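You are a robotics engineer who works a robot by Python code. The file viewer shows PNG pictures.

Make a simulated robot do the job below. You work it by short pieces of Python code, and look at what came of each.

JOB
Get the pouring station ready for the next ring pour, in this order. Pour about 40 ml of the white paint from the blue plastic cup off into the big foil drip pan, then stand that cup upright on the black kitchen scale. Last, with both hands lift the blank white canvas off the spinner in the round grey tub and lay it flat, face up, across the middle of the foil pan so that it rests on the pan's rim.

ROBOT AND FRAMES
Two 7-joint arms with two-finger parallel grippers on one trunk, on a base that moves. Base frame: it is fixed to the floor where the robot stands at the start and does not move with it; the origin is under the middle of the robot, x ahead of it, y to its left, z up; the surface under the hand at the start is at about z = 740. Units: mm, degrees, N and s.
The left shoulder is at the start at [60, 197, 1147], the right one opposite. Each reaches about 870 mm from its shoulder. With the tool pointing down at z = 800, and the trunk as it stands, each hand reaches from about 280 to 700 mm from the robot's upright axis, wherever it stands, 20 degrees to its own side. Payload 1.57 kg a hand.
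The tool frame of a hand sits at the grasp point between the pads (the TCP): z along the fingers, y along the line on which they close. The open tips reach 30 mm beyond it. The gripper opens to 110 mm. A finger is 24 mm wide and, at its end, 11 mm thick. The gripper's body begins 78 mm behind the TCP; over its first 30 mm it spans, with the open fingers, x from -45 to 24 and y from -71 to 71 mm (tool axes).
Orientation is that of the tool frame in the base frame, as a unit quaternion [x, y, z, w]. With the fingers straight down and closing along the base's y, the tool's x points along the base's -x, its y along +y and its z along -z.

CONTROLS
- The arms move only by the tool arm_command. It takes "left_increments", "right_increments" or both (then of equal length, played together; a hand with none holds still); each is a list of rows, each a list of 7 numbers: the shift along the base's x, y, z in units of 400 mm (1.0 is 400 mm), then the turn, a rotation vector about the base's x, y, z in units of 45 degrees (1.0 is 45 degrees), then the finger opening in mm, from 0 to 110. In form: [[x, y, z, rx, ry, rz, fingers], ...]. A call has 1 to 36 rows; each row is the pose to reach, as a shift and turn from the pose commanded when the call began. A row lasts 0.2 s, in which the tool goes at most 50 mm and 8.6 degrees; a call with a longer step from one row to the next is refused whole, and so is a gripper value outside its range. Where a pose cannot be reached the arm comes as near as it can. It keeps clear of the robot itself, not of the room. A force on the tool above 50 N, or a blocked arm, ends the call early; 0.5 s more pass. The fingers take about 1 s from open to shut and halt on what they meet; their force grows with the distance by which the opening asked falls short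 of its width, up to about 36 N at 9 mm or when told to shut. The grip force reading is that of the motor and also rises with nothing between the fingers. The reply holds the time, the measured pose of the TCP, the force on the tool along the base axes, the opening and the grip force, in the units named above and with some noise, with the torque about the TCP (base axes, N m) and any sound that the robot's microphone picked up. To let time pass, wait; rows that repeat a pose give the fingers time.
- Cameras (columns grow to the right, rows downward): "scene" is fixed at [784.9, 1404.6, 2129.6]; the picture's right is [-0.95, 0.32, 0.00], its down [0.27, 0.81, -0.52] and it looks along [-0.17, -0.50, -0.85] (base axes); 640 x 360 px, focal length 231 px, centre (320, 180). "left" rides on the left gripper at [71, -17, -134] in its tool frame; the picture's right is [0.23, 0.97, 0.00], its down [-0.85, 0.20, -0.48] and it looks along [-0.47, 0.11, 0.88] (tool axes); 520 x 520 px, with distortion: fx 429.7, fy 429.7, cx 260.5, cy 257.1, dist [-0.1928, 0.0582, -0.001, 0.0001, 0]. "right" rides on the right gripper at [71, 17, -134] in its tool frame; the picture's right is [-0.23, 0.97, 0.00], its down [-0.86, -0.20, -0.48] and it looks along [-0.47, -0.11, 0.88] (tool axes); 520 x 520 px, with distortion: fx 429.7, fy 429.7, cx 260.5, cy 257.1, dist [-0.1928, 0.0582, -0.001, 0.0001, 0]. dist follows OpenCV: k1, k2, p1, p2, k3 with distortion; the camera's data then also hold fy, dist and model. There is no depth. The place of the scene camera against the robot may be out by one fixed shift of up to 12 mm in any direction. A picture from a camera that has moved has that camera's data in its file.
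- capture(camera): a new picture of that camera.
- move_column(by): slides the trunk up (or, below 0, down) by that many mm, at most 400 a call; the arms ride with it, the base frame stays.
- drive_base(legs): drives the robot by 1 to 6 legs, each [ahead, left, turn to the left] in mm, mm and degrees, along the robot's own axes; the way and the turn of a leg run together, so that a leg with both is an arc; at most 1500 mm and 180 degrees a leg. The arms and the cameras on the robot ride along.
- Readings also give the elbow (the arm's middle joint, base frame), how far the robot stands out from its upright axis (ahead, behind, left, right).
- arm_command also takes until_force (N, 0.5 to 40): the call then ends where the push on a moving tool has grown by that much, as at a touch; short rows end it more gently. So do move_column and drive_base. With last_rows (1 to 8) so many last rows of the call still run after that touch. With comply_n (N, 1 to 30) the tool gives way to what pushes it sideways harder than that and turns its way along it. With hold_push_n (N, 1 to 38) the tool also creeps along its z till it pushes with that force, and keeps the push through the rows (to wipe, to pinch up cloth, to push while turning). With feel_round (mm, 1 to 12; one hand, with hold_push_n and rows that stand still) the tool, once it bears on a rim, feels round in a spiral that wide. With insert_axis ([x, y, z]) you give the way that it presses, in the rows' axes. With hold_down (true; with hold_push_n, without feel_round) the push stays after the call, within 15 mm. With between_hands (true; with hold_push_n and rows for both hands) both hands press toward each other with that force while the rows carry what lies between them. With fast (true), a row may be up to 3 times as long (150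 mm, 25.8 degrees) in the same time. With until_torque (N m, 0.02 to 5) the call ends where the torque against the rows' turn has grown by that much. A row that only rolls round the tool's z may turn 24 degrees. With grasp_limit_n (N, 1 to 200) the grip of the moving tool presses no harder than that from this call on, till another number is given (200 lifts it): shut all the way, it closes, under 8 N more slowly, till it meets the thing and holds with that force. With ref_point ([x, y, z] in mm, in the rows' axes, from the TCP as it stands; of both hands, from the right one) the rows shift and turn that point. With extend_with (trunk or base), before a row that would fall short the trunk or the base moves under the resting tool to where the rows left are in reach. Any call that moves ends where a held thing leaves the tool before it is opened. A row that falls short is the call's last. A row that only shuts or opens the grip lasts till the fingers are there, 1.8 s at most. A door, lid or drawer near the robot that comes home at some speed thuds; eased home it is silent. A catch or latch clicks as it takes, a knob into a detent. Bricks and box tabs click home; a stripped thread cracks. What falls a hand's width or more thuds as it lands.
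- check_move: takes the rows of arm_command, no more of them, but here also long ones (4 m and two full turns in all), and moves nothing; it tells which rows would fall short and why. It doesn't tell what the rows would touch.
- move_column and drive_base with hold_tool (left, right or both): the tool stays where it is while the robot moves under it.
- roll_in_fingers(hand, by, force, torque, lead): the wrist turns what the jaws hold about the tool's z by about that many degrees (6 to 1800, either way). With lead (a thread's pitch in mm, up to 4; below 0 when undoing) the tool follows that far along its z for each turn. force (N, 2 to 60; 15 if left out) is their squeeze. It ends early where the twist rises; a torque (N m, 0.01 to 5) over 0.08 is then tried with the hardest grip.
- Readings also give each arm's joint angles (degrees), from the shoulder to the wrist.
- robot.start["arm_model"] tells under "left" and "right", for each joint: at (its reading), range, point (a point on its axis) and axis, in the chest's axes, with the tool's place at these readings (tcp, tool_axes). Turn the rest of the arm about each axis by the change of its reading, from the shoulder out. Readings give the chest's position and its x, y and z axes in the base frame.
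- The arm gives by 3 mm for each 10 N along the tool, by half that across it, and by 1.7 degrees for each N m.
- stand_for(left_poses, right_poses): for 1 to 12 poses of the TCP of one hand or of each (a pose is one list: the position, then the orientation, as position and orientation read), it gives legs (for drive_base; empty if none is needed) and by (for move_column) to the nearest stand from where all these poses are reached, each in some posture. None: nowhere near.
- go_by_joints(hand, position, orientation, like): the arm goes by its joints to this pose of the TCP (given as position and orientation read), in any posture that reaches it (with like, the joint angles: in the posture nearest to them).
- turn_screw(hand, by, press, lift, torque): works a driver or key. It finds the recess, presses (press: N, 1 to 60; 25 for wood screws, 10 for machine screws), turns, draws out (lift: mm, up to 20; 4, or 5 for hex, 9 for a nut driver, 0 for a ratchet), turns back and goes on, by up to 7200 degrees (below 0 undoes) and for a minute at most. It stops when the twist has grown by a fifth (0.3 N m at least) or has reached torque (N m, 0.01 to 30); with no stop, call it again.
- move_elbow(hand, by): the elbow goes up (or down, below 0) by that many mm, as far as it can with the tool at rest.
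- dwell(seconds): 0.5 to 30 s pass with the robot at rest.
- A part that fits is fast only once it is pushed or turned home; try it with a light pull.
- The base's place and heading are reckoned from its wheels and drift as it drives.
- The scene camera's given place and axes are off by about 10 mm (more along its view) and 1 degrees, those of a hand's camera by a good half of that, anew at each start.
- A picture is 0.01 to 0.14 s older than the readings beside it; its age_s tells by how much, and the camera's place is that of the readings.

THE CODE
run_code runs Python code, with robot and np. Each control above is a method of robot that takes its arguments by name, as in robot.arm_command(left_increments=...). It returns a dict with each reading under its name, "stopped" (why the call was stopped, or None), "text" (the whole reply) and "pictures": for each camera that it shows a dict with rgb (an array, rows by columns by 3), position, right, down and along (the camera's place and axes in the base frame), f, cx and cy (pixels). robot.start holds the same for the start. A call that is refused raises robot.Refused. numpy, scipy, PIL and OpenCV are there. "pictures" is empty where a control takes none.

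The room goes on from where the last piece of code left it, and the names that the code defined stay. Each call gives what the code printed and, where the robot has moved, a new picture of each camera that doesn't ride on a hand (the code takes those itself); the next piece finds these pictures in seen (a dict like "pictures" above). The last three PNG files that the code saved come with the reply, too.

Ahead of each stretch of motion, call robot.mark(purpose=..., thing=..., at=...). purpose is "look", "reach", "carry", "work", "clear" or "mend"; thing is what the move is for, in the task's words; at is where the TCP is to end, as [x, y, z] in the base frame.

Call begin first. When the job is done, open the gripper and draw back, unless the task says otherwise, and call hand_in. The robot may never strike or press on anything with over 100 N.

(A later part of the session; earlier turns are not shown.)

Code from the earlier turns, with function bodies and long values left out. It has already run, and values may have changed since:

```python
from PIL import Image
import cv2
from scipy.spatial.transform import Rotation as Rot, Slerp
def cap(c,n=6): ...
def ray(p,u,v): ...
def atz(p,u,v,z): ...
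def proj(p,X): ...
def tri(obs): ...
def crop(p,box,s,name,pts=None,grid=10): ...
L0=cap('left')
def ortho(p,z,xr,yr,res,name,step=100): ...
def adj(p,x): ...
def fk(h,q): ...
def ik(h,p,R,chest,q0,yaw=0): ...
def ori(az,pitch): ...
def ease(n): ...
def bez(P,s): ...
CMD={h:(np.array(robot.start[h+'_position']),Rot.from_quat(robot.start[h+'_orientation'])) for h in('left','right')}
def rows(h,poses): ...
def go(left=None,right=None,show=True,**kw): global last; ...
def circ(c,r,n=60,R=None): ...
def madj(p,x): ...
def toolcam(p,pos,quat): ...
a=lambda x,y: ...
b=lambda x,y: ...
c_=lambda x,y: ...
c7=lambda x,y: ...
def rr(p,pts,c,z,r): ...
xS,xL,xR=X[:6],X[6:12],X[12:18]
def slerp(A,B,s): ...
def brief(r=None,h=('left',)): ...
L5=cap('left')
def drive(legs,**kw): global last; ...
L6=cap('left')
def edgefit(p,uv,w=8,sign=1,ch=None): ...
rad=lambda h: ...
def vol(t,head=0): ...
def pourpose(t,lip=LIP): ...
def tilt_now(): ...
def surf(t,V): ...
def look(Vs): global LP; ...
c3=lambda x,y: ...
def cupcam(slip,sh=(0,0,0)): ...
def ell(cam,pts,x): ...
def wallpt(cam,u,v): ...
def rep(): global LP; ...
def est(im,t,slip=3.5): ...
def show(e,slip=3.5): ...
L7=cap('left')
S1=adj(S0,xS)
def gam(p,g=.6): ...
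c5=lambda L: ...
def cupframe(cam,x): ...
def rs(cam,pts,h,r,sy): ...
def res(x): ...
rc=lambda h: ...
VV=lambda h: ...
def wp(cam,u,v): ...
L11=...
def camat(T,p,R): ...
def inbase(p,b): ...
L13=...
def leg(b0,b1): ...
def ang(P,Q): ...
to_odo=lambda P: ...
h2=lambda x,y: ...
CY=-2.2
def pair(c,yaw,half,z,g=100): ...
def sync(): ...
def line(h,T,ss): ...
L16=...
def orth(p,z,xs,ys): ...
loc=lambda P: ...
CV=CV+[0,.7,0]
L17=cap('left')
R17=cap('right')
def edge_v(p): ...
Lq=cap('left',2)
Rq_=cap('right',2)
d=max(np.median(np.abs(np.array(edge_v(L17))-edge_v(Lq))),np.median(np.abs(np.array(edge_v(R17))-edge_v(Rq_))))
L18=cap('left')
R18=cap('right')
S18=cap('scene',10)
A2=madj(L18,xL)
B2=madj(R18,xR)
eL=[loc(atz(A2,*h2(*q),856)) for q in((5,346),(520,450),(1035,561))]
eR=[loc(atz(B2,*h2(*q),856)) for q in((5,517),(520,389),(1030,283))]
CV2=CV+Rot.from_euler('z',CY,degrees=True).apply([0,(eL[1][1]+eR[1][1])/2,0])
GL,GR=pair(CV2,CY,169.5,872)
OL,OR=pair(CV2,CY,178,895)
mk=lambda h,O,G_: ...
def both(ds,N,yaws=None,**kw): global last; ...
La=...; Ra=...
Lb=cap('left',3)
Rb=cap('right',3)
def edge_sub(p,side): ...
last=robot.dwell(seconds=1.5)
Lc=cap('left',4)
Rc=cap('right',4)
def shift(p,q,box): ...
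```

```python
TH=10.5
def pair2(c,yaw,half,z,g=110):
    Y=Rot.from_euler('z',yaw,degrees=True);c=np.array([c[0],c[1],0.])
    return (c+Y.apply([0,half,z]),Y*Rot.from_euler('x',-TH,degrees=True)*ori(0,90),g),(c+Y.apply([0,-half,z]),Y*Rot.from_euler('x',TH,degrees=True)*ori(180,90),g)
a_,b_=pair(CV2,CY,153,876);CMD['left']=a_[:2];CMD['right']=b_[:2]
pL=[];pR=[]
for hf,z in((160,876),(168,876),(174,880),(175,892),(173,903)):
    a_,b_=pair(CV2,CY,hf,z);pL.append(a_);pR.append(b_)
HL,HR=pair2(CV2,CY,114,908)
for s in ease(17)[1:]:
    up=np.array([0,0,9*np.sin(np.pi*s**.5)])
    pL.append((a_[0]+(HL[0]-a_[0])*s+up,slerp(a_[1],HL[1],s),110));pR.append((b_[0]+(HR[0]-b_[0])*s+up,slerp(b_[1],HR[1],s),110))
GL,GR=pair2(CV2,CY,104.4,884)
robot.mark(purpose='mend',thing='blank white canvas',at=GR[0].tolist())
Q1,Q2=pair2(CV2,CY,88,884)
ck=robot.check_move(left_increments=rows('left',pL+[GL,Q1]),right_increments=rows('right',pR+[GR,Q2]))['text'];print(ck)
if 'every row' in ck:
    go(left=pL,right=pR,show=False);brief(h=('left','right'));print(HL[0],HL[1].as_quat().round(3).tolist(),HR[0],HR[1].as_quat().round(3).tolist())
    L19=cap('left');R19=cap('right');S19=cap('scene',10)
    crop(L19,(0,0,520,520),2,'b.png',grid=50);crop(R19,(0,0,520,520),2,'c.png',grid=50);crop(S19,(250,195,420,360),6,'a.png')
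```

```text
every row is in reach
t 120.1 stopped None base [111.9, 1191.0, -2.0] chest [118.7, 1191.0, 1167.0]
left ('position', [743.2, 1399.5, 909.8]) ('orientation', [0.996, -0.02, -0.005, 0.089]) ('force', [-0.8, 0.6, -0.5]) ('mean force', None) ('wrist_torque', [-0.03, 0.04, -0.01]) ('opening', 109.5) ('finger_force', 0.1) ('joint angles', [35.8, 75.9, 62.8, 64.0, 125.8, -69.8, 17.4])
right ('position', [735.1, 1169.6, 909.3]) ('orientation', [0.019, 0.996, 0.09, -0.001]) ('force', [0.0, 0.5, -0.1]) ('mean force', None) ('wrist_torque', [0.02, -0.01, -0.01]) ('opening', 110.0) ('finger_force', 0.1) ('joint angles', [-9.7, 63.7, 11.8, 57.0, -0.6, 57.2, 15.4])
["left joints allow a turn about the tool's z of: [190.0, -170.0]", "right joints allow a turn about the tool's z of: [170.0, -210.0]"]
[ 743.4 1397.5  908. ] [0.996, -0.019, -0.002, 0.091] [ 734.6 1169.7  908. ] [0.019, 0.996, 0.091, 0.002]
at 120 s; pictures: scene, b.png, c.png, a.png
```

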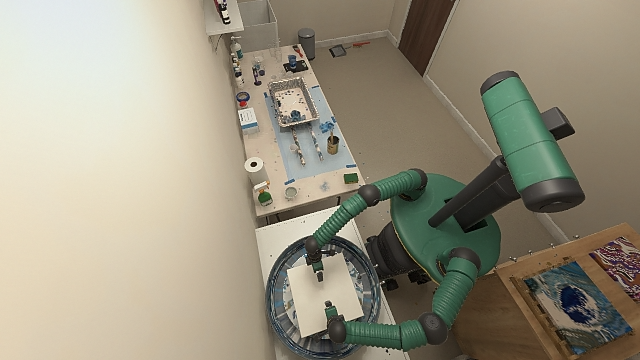

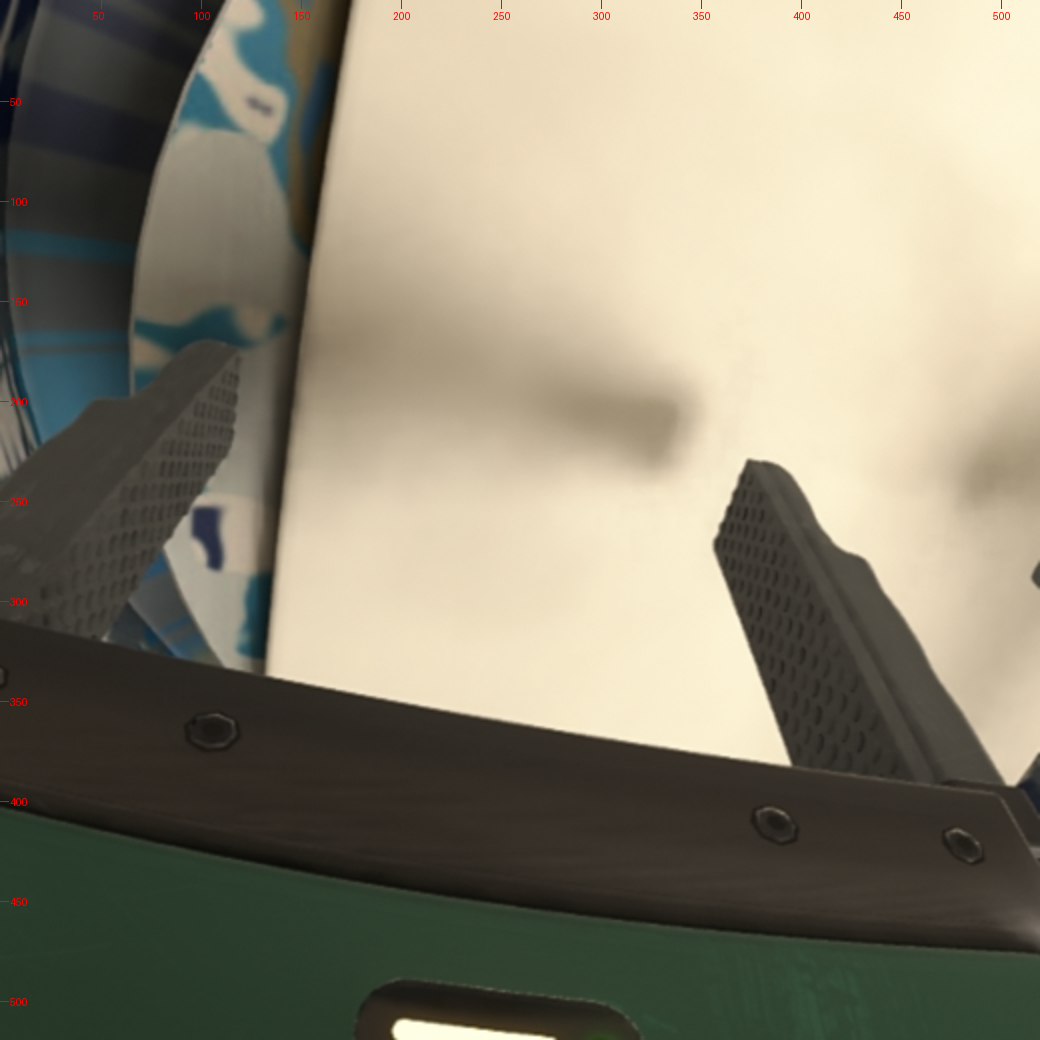

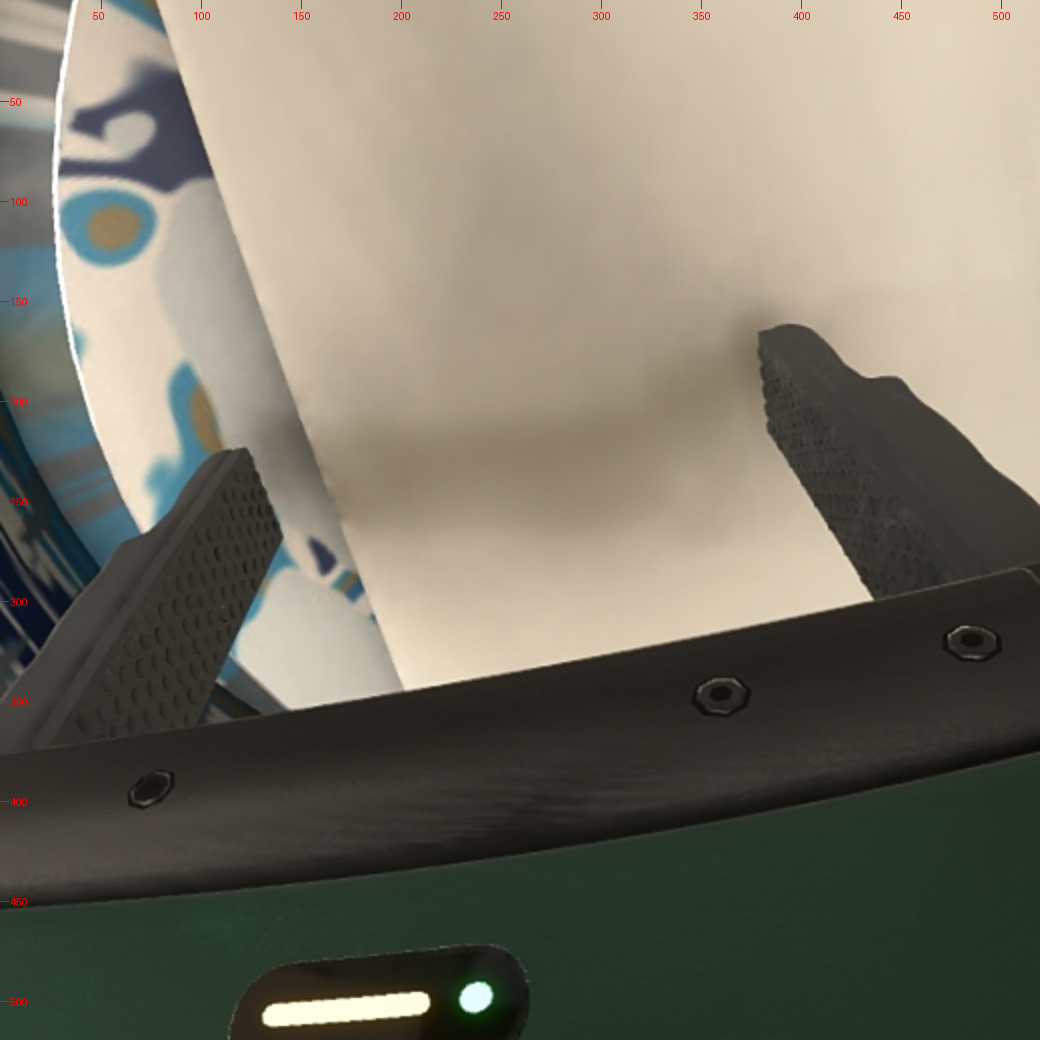

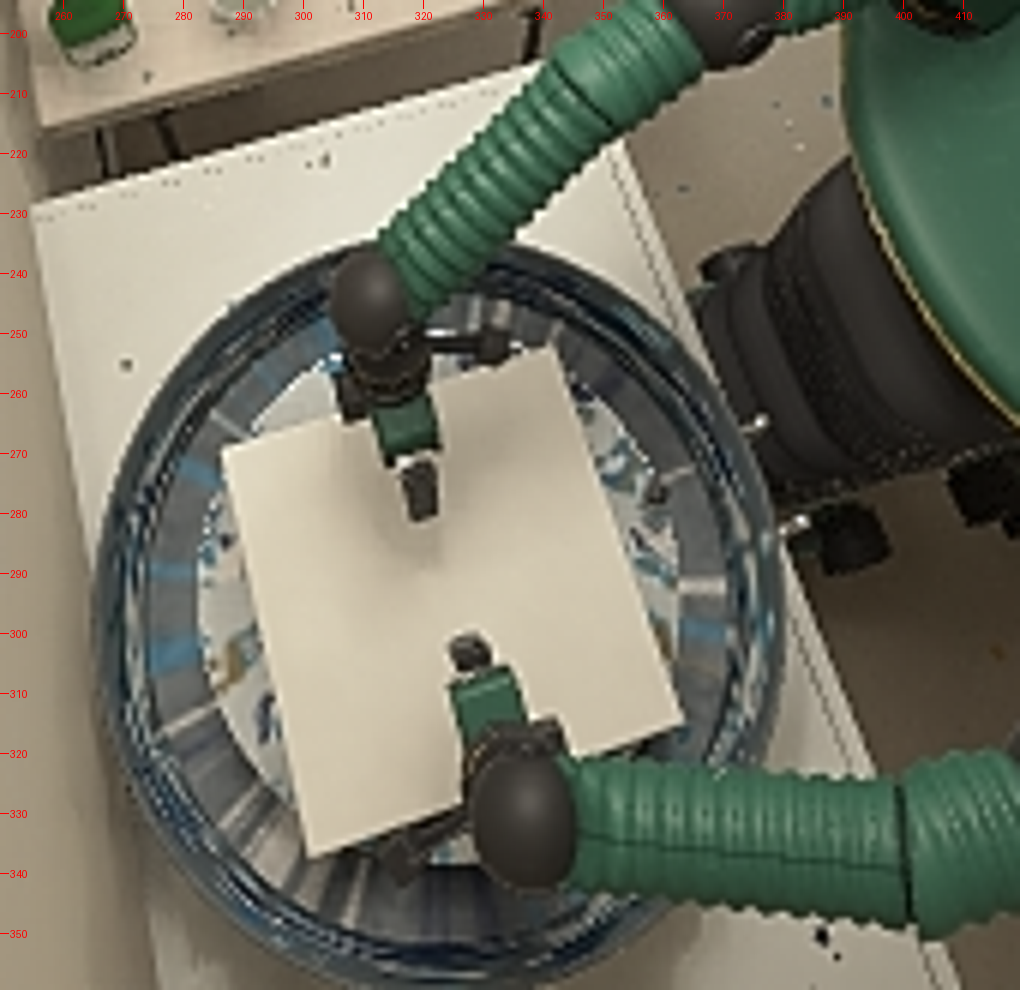

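```python
loc=lambda P:Rot.from_euler('z',-CY,degrees=True).apply(P-CV2)
A2=madj(L19,xL);B2=madj(R19,xR)
print([loc(atz(A2,*h2(*q),857)) for q in((352,5),(297,400),(266,672))],[loc(atz(B2,*h2(*q),857)) for q in((159,5),(298,410),(403,688))])
sync()
GL,GR=pair2(CV2,CY,107.5,883.5)
mk=lambda h,G_:[(np.r_[CMD[h][0][:2]+(G_[0]-CMD[h][0])[:2]*s**2,CMD[h][0][2]+(G_[0]-CMD[h][0])[2]*s],slerp(CMD[h][1],G_[1],s),110) for s in ease(6)]
go(left=mk('left',GL),right=mk('right',GR),until_force=4,show=False);brief(h=('left','right'))
def both(ds,N,yaws=None,**kw):
    global last
    mid=(np.array(last['left_position'])-last['right_position'])/2
    rw=[[*(np.array(d)/400).tolist(),0,0,(0 if yaws is None else yaws[i]/45),110] for i,d in enumerate(ds)]
    last=robot.arm_command(left_increments=rw,right_increments=rw,between_hands=True,hold_push_n=N,ref_point=(mid+[0,0,-35]).tolist(),**kw)
    brief(h=('left','right'))
def edge_u(p,side):
    g=cv2.GaussianBlur(p['rgb'].astype(np.float32),(0,0),.8)[...,0];out=[]
    for v0 in ((15,50,90,200,290,320) if side=='L' else (12,45,60,75,240,250)):
        us=[]
        for v in range(v0-6,v0+7):
            u0=int(np.interp(v,[0,336],[155,108]) if side=='L' else np.interp(v,[0,344],[55,185]))
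            d=np.gradient(g[v,u0-22:u0+23]);i=int(np.clip(d.argmax(),1,len(d)-2));us.append(u0-22+i+.5*(d[i-1]-d[i+1])/(d[i-1]-2*d[i]+d[i+1]+1e-9)-(v-v0)*(-.14 if side=='L' else .37))
        out.append(np.median(us))
    return np.array(out)
if max(last['left_position'][2],last['right_position'][2])<887:
    both([[0,0,0]]*5,18,grasp_limit_n=200);La=cap('left',3);Ra=cap('right',3);rda=last
    both([[0,0,1],[0,0,3],[0,0,5],[0,0,5],[0,0,5],[0,0,5]],18)
Lb=cap('left',3);Rb=cap('right',3)
for p in(La,Lb):print('L',edge_u(p,'L'))
for p in(Ra,Rb):print('R',edge_u(p,'R'))
Image.fromarray(np.concatenate([np.concatenate([p['rgb'][:350] for p in q],1) for q in((La,Ra),(Lb,Rb))],0)).resize((1560,1050),Image.BICUBIC).save('a.png')
```

```text
[array([ 77.3, 153.1, 857. ]), array([ -6.8, 152.3, 857. ]), array([-88.7, 152.7, 857. ])] [array([-102.6, -153.6,  857. ]), array([ -14.1, -153.8,  857. ]), array([  68.4, -154.1,  857. ])]
t 121.8 stopped None base [111.9, 1191.0, -2.0] chest [118.4, 1191.1, 1167.1]
left ('position', [743.4, 1390.0, 882.5]) ('orientation', [0.996, -0.021, -0.001, 0.091]) ('force', [1.0, 0.0, 0.8]) ('mean force', None) ('wrist_torque', [0.04, -0.01, -0.02]) ('opening', 109.5) ('finger_force', 0.1) ('joint angles', [34.6, 78.3, 61.6, 63.9, 124.4, -67.0, 18.1])
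right ('position', [734.1, 1175.4, 882.0]) ('orientation', [0.02, 0.996, 0.092, 0.004]) ('force', [0.2, -0.1, 1.6]) ('mean force', None) ('wrist_torque', [-0.17, 0.0, 0.0]) ('opening', 110.0) ('finger_force', 0.1) ('joint angles', [-10.4, 66.4, 11.7, 56.8, -0.7, 54.2, 15.5])
["left joints allow a turn about the tool's z of: [190.0, -170.0]", "right joints allow a turn about the tool's z of: [170.0, -210.0]"]
t 123.1 stopped None base [111.9, 1191.0, -2.0] chest [118.9, 1191.1, 1167.0]
left ('position', [742.4, 1384.9, 882.2]) ('orientation', [0.997, -0.017, 0.001, 0.078]) ('force', [0.8, 18.1, -1.1]) ('mean force', [0.74, 11.72, -0.4]) ('wrist_torque', [0.64, -0.02, -0.02]) ('opening', 110.3) ('finger_force', 1.6) ('joint angles', [33.6, 77.7, 60.9, 64.8, 123.5, -66.5, 20.4])
right ('position', [736.1, 1180.0, 882.4]) ('orientation', [0.02, 0.997, 0.077, 0.003]) ('force', [-0.3, -18.0, 0.7]) ('mean force', [-0.61, -12.34, 0.64]) ('wrist_torque', [-0.77, 0.07, 0.1]) ('opening', 110.1) ('finger_force', 0.2) ('joint angles', [-12.1, 67.2, 10.6, 54.7, -1.6, 55.6, 17.1])
["left joints allow a turn about the tool's z of: [190.0, -170.0]", "right joints allow a turn about the tool's z of: [170.0, -210.0]"]
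t 124.7 stopped None base [111.9, 1191.0, -2.0] chest [119.6, 1190.5, 1165.6]
left ('position', [742.9, 1383.9, 887.2]) ('orientation', [0.997, -0.017, 0.001, 0.077]) ('force', [1.3, 17.9, -1.1]) ('mean force', [1.03, 18.34, -1.28]) ('wrist_torque', [0.65, -0.04, -0.04]) ('opening', 110.3) ('finger_force', 1.9) ('joint angles', [33.7, 77.2, 61.2, 64.8, 123.7, -67.0, 20.4])
right ('position', [735.5, 1180.1, 885.4]) ('orientation', [0.02, 0.997, 0.077, 0.003]) ('force', [-0.6, -18.3, -1.1]) ('mean force', [-1.03, -18.14, -1.4]) ('wrist_torque', [-0.62, 0.03, 0.03]) ('opening', 110.1) ('finger_force', 0.4) ('joint angles', [-12.1, 66.7, 10.7, 55.0, -1.6, 55.7, 17.2])
["left joints allow a turn about the tool's z of: [190.0, -170.0]", "right joints allow a turn about the tool's z of: [170.0, -210.0]"]
L [136.7 131.8 126.8 115.5 108.9 106.7]
L [136.8 131.9 126.8 115.5 108.8 106.6]
R [ 62.8  91.3  93.1  94.9 120.5 124. ]
R [ 61.7  87.1  91.3  93.2 122.7 123.9]
at 125 s; pictures: scene, a.png
```

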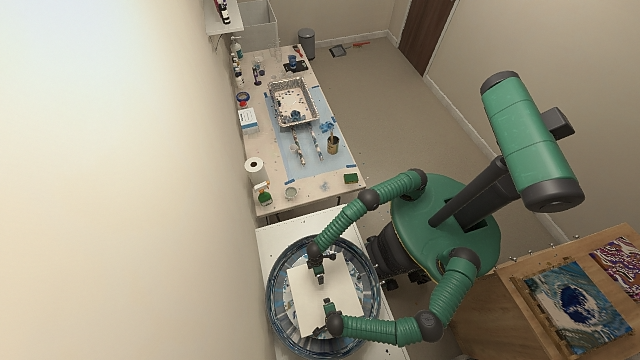

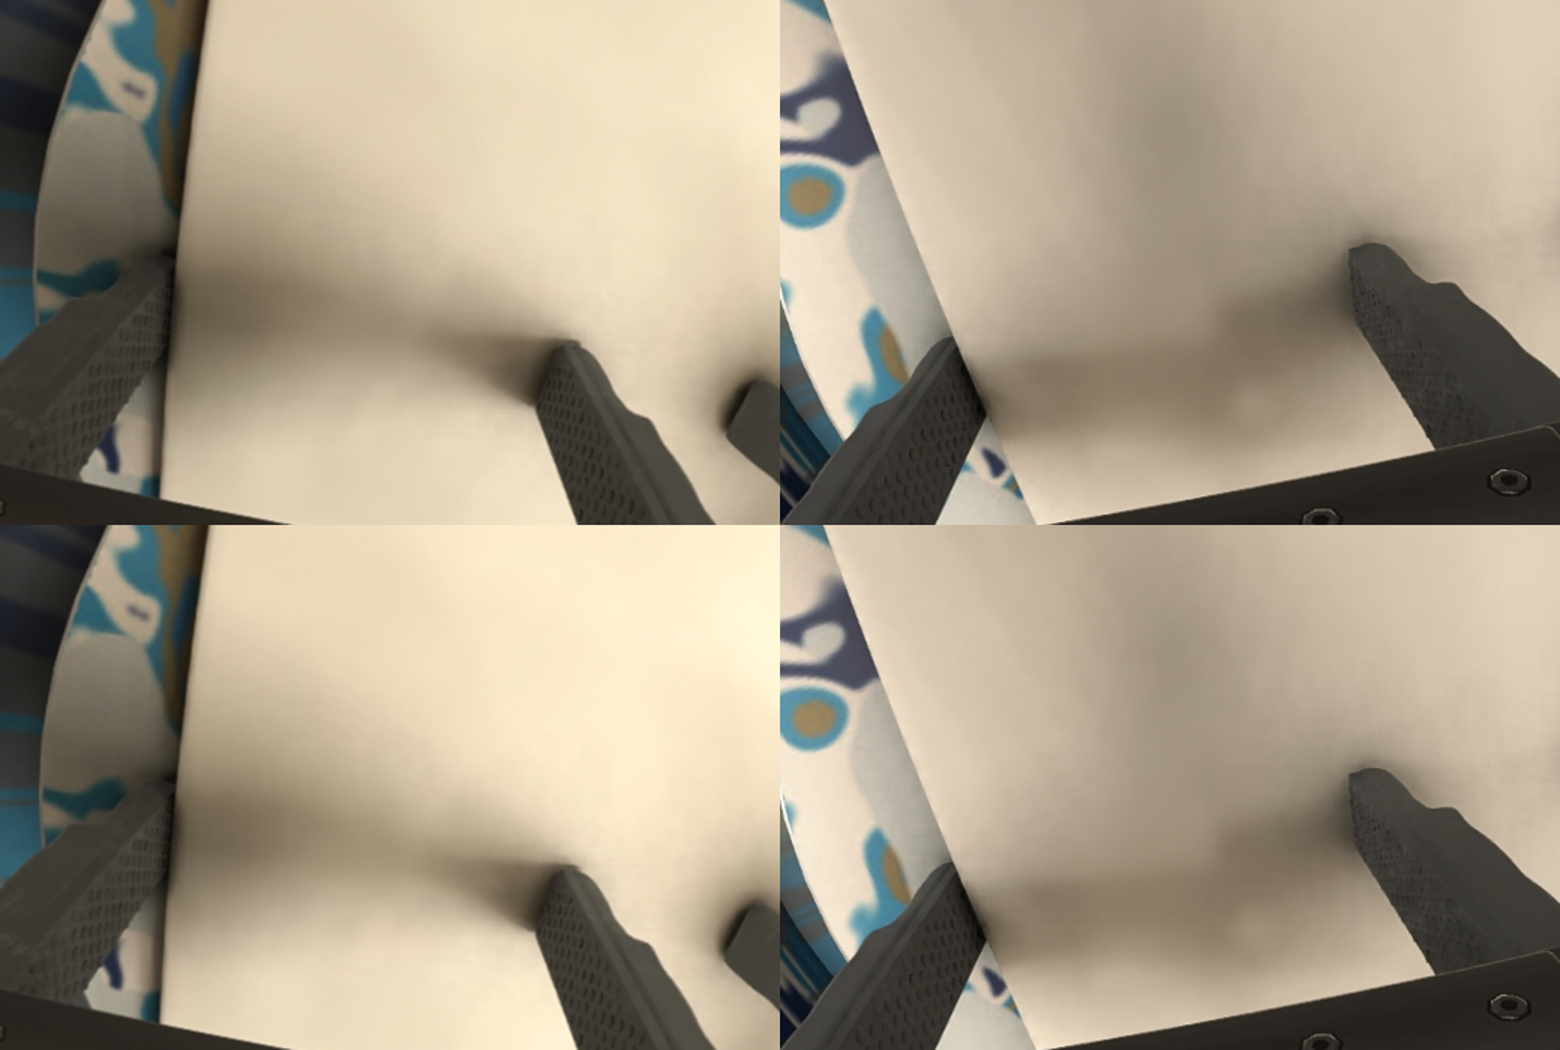

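```python
rdg=last
robot.mark(purpose='carry',thing='blank white canvas',at=[512,-225,876])
both([[0,0,120*s] for s in ease(12)],18);rd20=last
L20=cap('left',4);R20=cap('right',4);S20=cap('scene',12)
print(edge_u(L20,'L'))
Image.fromarray(np.concatenate([np.concatenate([p['rgb'][:350] for p in q],1) for q in((Lb,Rb),(L20,R20))],0)).resize((1560,1050),Image.BICUBIC).save('b.png')
crop(S20,(250,195,420,360),6,'a.png')
```

```text
t 127.4 stopped None base [111.9, 1191.0, -2.0] chest [119.4, 1190.3, 1165.6]
left ('position', [744.3, 1385.1, 1007.2]) ('orientation', [0.997, -0.016, 0.001, 0.077]) ('force', [1.3, 17.6, -0.8]) ('mean force', None) ('wrist_torque', [0.65, -0.02, -0.05]) ('opening', 110.3) ('finger_force', 1.8) ('joint angles', [34.6, 67.1, 67.1, 62.8, 129.2, -78.5, 20.0])
right ('position', [736.4, 1179.9, 1005.1]) ('orientation', [0.022, 0.997, 0.078, 0.004]) ('force', [-0.9, -18.4, -1.6]) ('mean force', None) ('wrist_torque', [-0.63, 0.06, 0.1]) ('opening', 110.1) ('finger_force', 0.1) ('joint angles', [-12.0, 56.0, 11.1, 52.7, -0.9, 68.6, 18.7])
["left joints allow a turn about the tool's z of: [200.0, -160.0]", "right joints allow a turn about the tool's z of: [160.0, -210.0]"]
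[136.9 132.5 127.2 115.5 108.1 107. ]
at 127 s; pictures: scene, b.png, a.png
```

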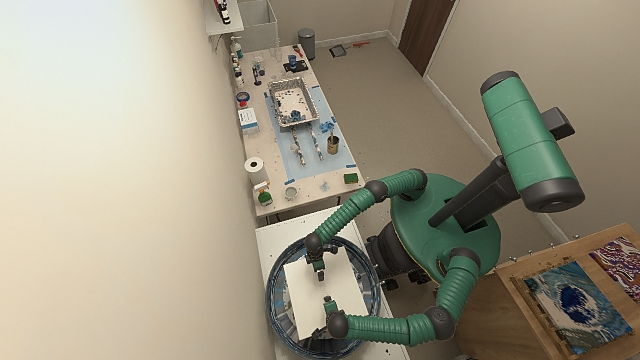

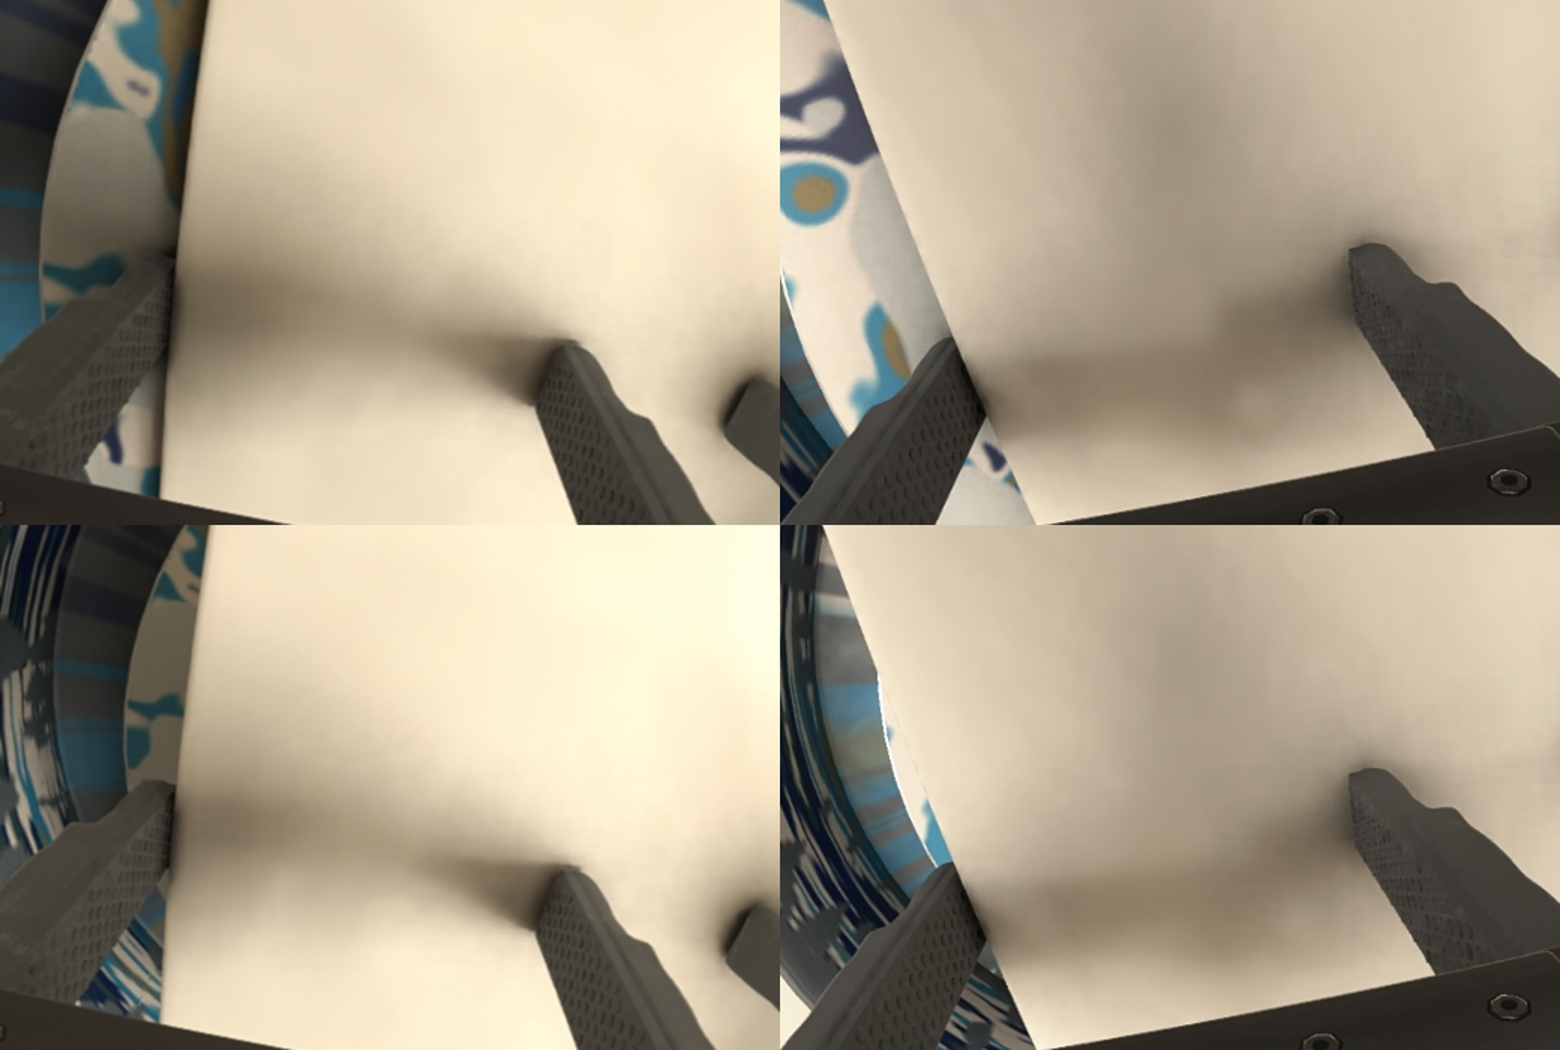

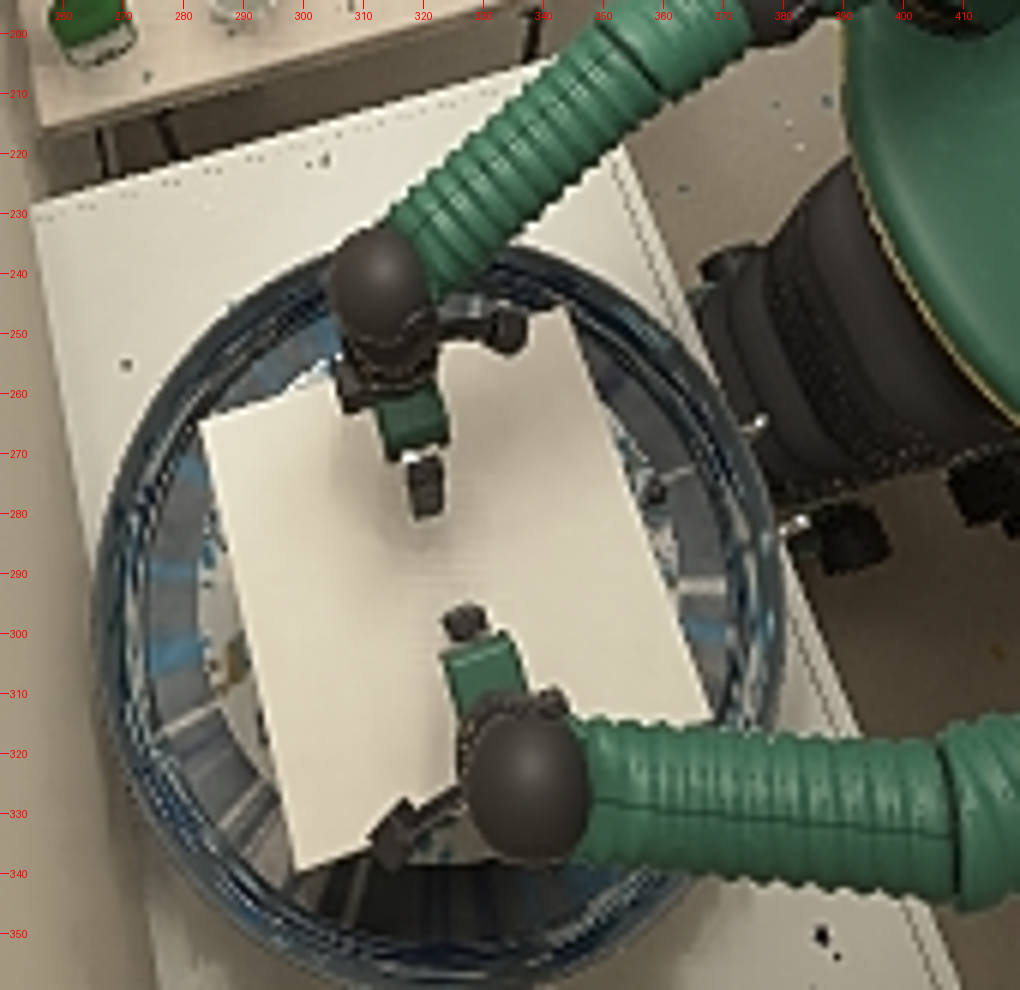

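```python
A13=madj(L13,xL);A6=madj(L6,xL)
print('pink',tri([(A13,*h2(296,368)),(A6,*h2(474,117))]),tri([(A13,*h2(296,368)),(A6,*h2(474,117)),(madj(L7,xL),*h2(443,110))]))
print('smear',tri([(A13,*h2(132,260)),(A6,*h2(342,113))]))
ortho(A13,833,(330,700),(-420,-50),.35,'a.png',50)
ortho(adj(S20,xS),833,(320,720),(-420,200),.5,'b.png',50)
ortho(madj(L5,xL),833,(330,720),(0,250),.5,'c1.png',50);ortho(madj(L0,xL),833,(330,720),(0,250),.5,'c2.png',50)
Image.fromarray(np.concatenate([np.array(Image.open(n)) for n in('c1.png','c2.png')],1)).save('c.png')
import os;os.remove('c1.png');os.remove('c2.png')
c6=lambda x,y:(250+x/6-.5,195+y/6-.5)
print([atz(S1,*c6(*q),981) for q in((198,423),(564,305),(297,871))])
```

```text
pink (array([ 661.5, -250.1,  841.1]), [array([-1.2,  0.4]), array([1.2, 0.8])]) (array([ 661.5, -250.1,  841.4]), [array([-1.3,  0.5]), array([1.3, 0.5]), array([0.1, 0.5])])
smear (array([ 775. , -261.8,  740.6]), [array([ 0.4, -0.2]), array([-0.3, -0.3])])
[array([ 882.8, 1155.6,  981. ]), array([ 575.5, 1160.8,  981. ]), array([ 888.7, 1460.7,  981. ])]
at 127 s; pictures: a.png, b.png, c.png
```

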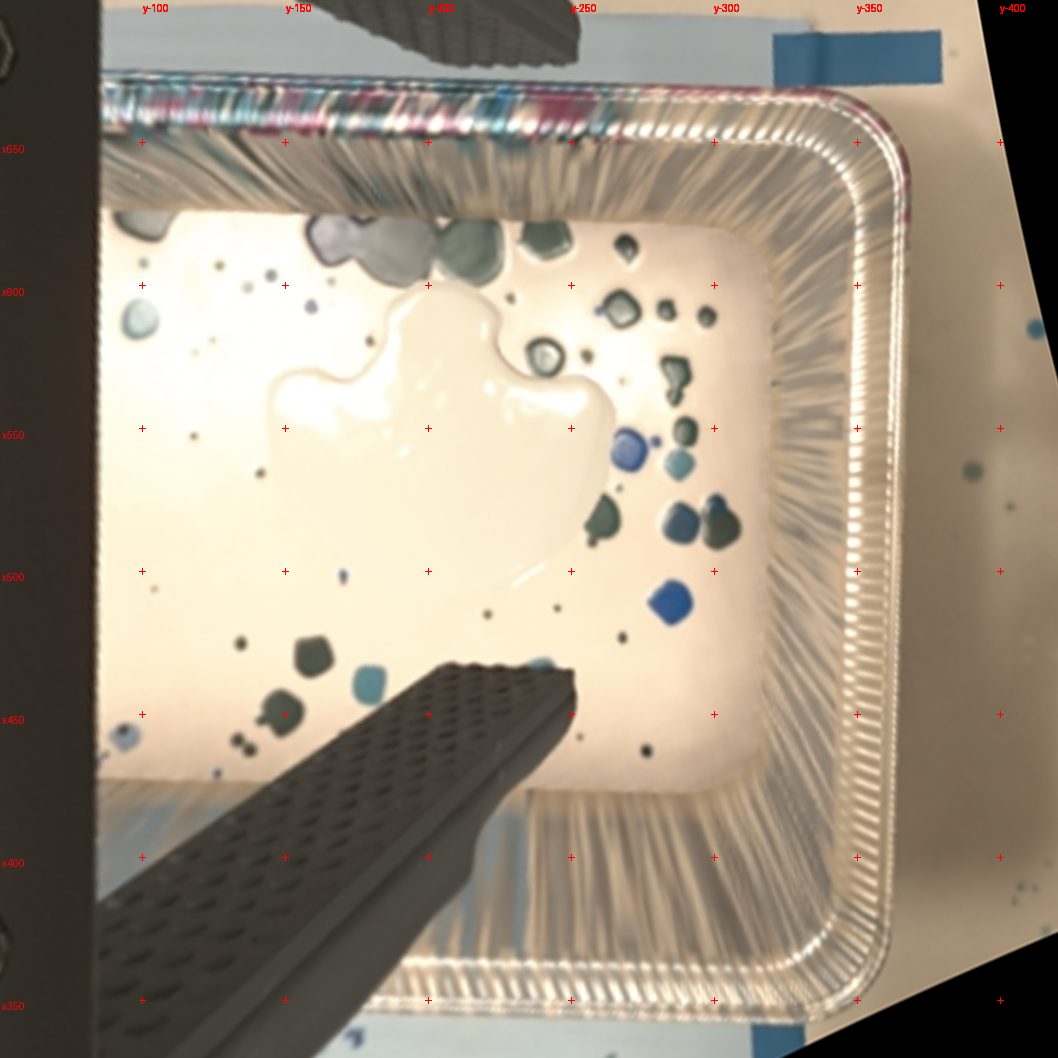

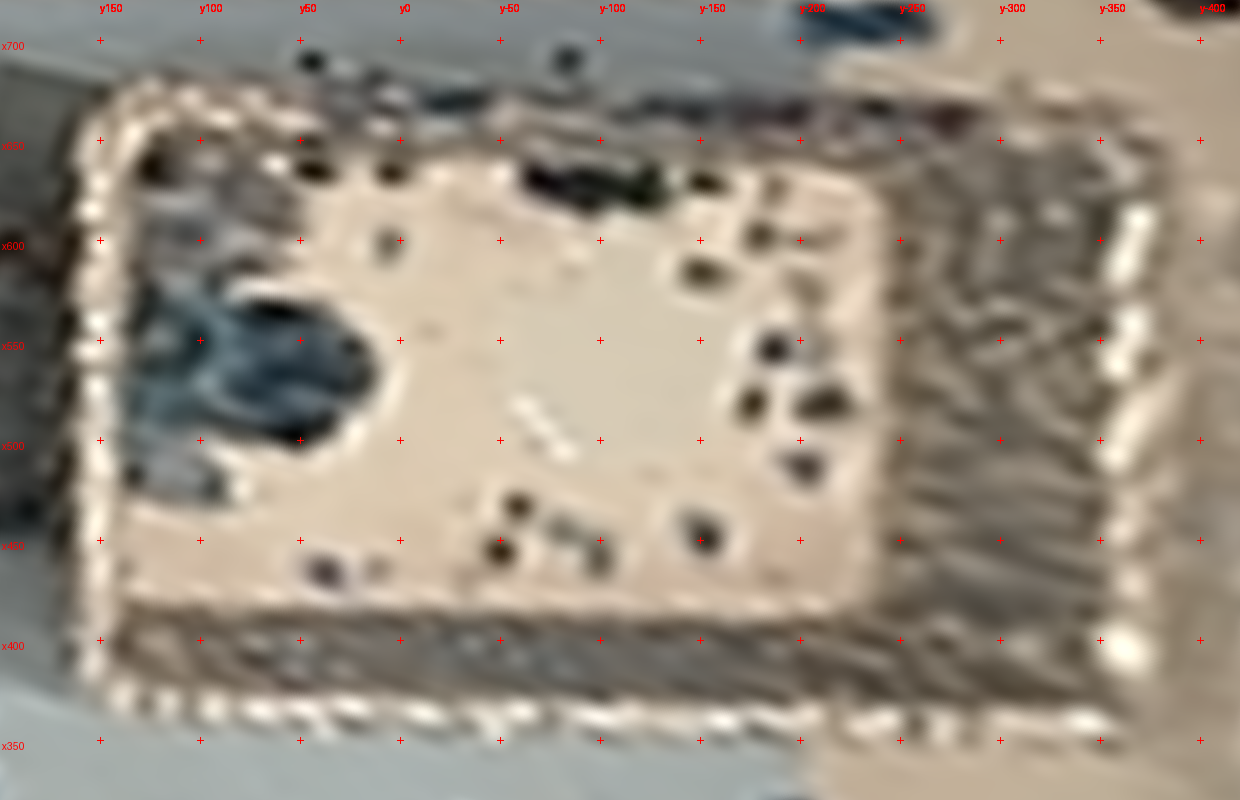

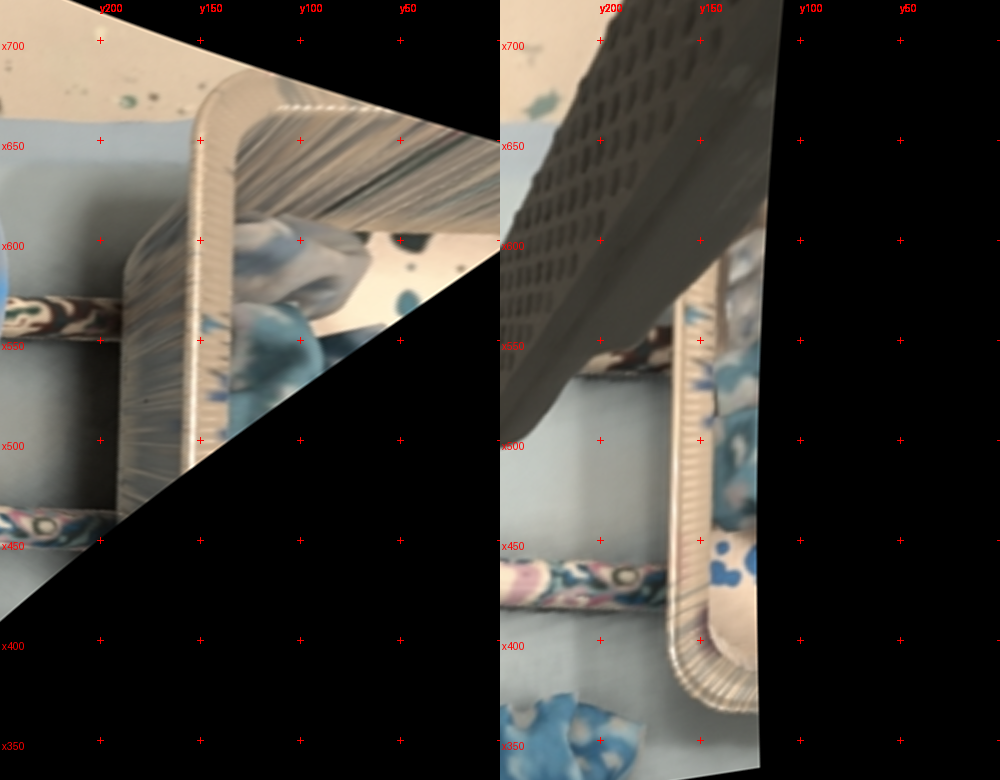

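```python
drive([[-186,-430,0],[-2,-987,-.4]]);rd21=last
L21=cap('left');R21=cap('right');S21=cap('scene',16)
print(edge_u(L21,'L'))
crop(L21,(0,0,520,520),2,'b.png',grid=50);crop(R21,(0,0,520,520),2,'c.png',grid=50);crop(S21,(250,30,350,140),10,'a.png')
```

```text
t 149.0 stopped None base [-123.2, -238.7, -2.8] chest [-118.4, -237.1, 1166.8]
left ('position', [510.2, -51.7, 1007.6]) ('orientation', [0.997, -0.022, 0.0, 0.076]) ('force', [0.4, 17.9, -2.0]) ('mean force', None) ('wrist_torque', [0.63, -0.01, -0.06]) ('opening', 110.3) ('finger_force', 1.9) ('joint angles', [34.7, 67.0, 67.1, 62.9, 129.2, -78.5, 20.0])
right ('position', [499.0, -255.3, 1005.5]) ('orientation', [0.026, 0.996, 0.079, 0.003]) ('force', [-1.6, -18.1, -0.8]) ('mean force', None) ('wrist_torque', [-0.58, 0.05, 0.11]) ('opening', 110.1) ('finger_force', 0.2) ('joint angles', [-12.0, 56.0, 11.1, 52.7, -0.8, 68.6, 18.7])
[136.6 131.8 126.4 115.1 108.1 106.6]
at 149 s; pictures: scene, b.png, c.png, a.png
```

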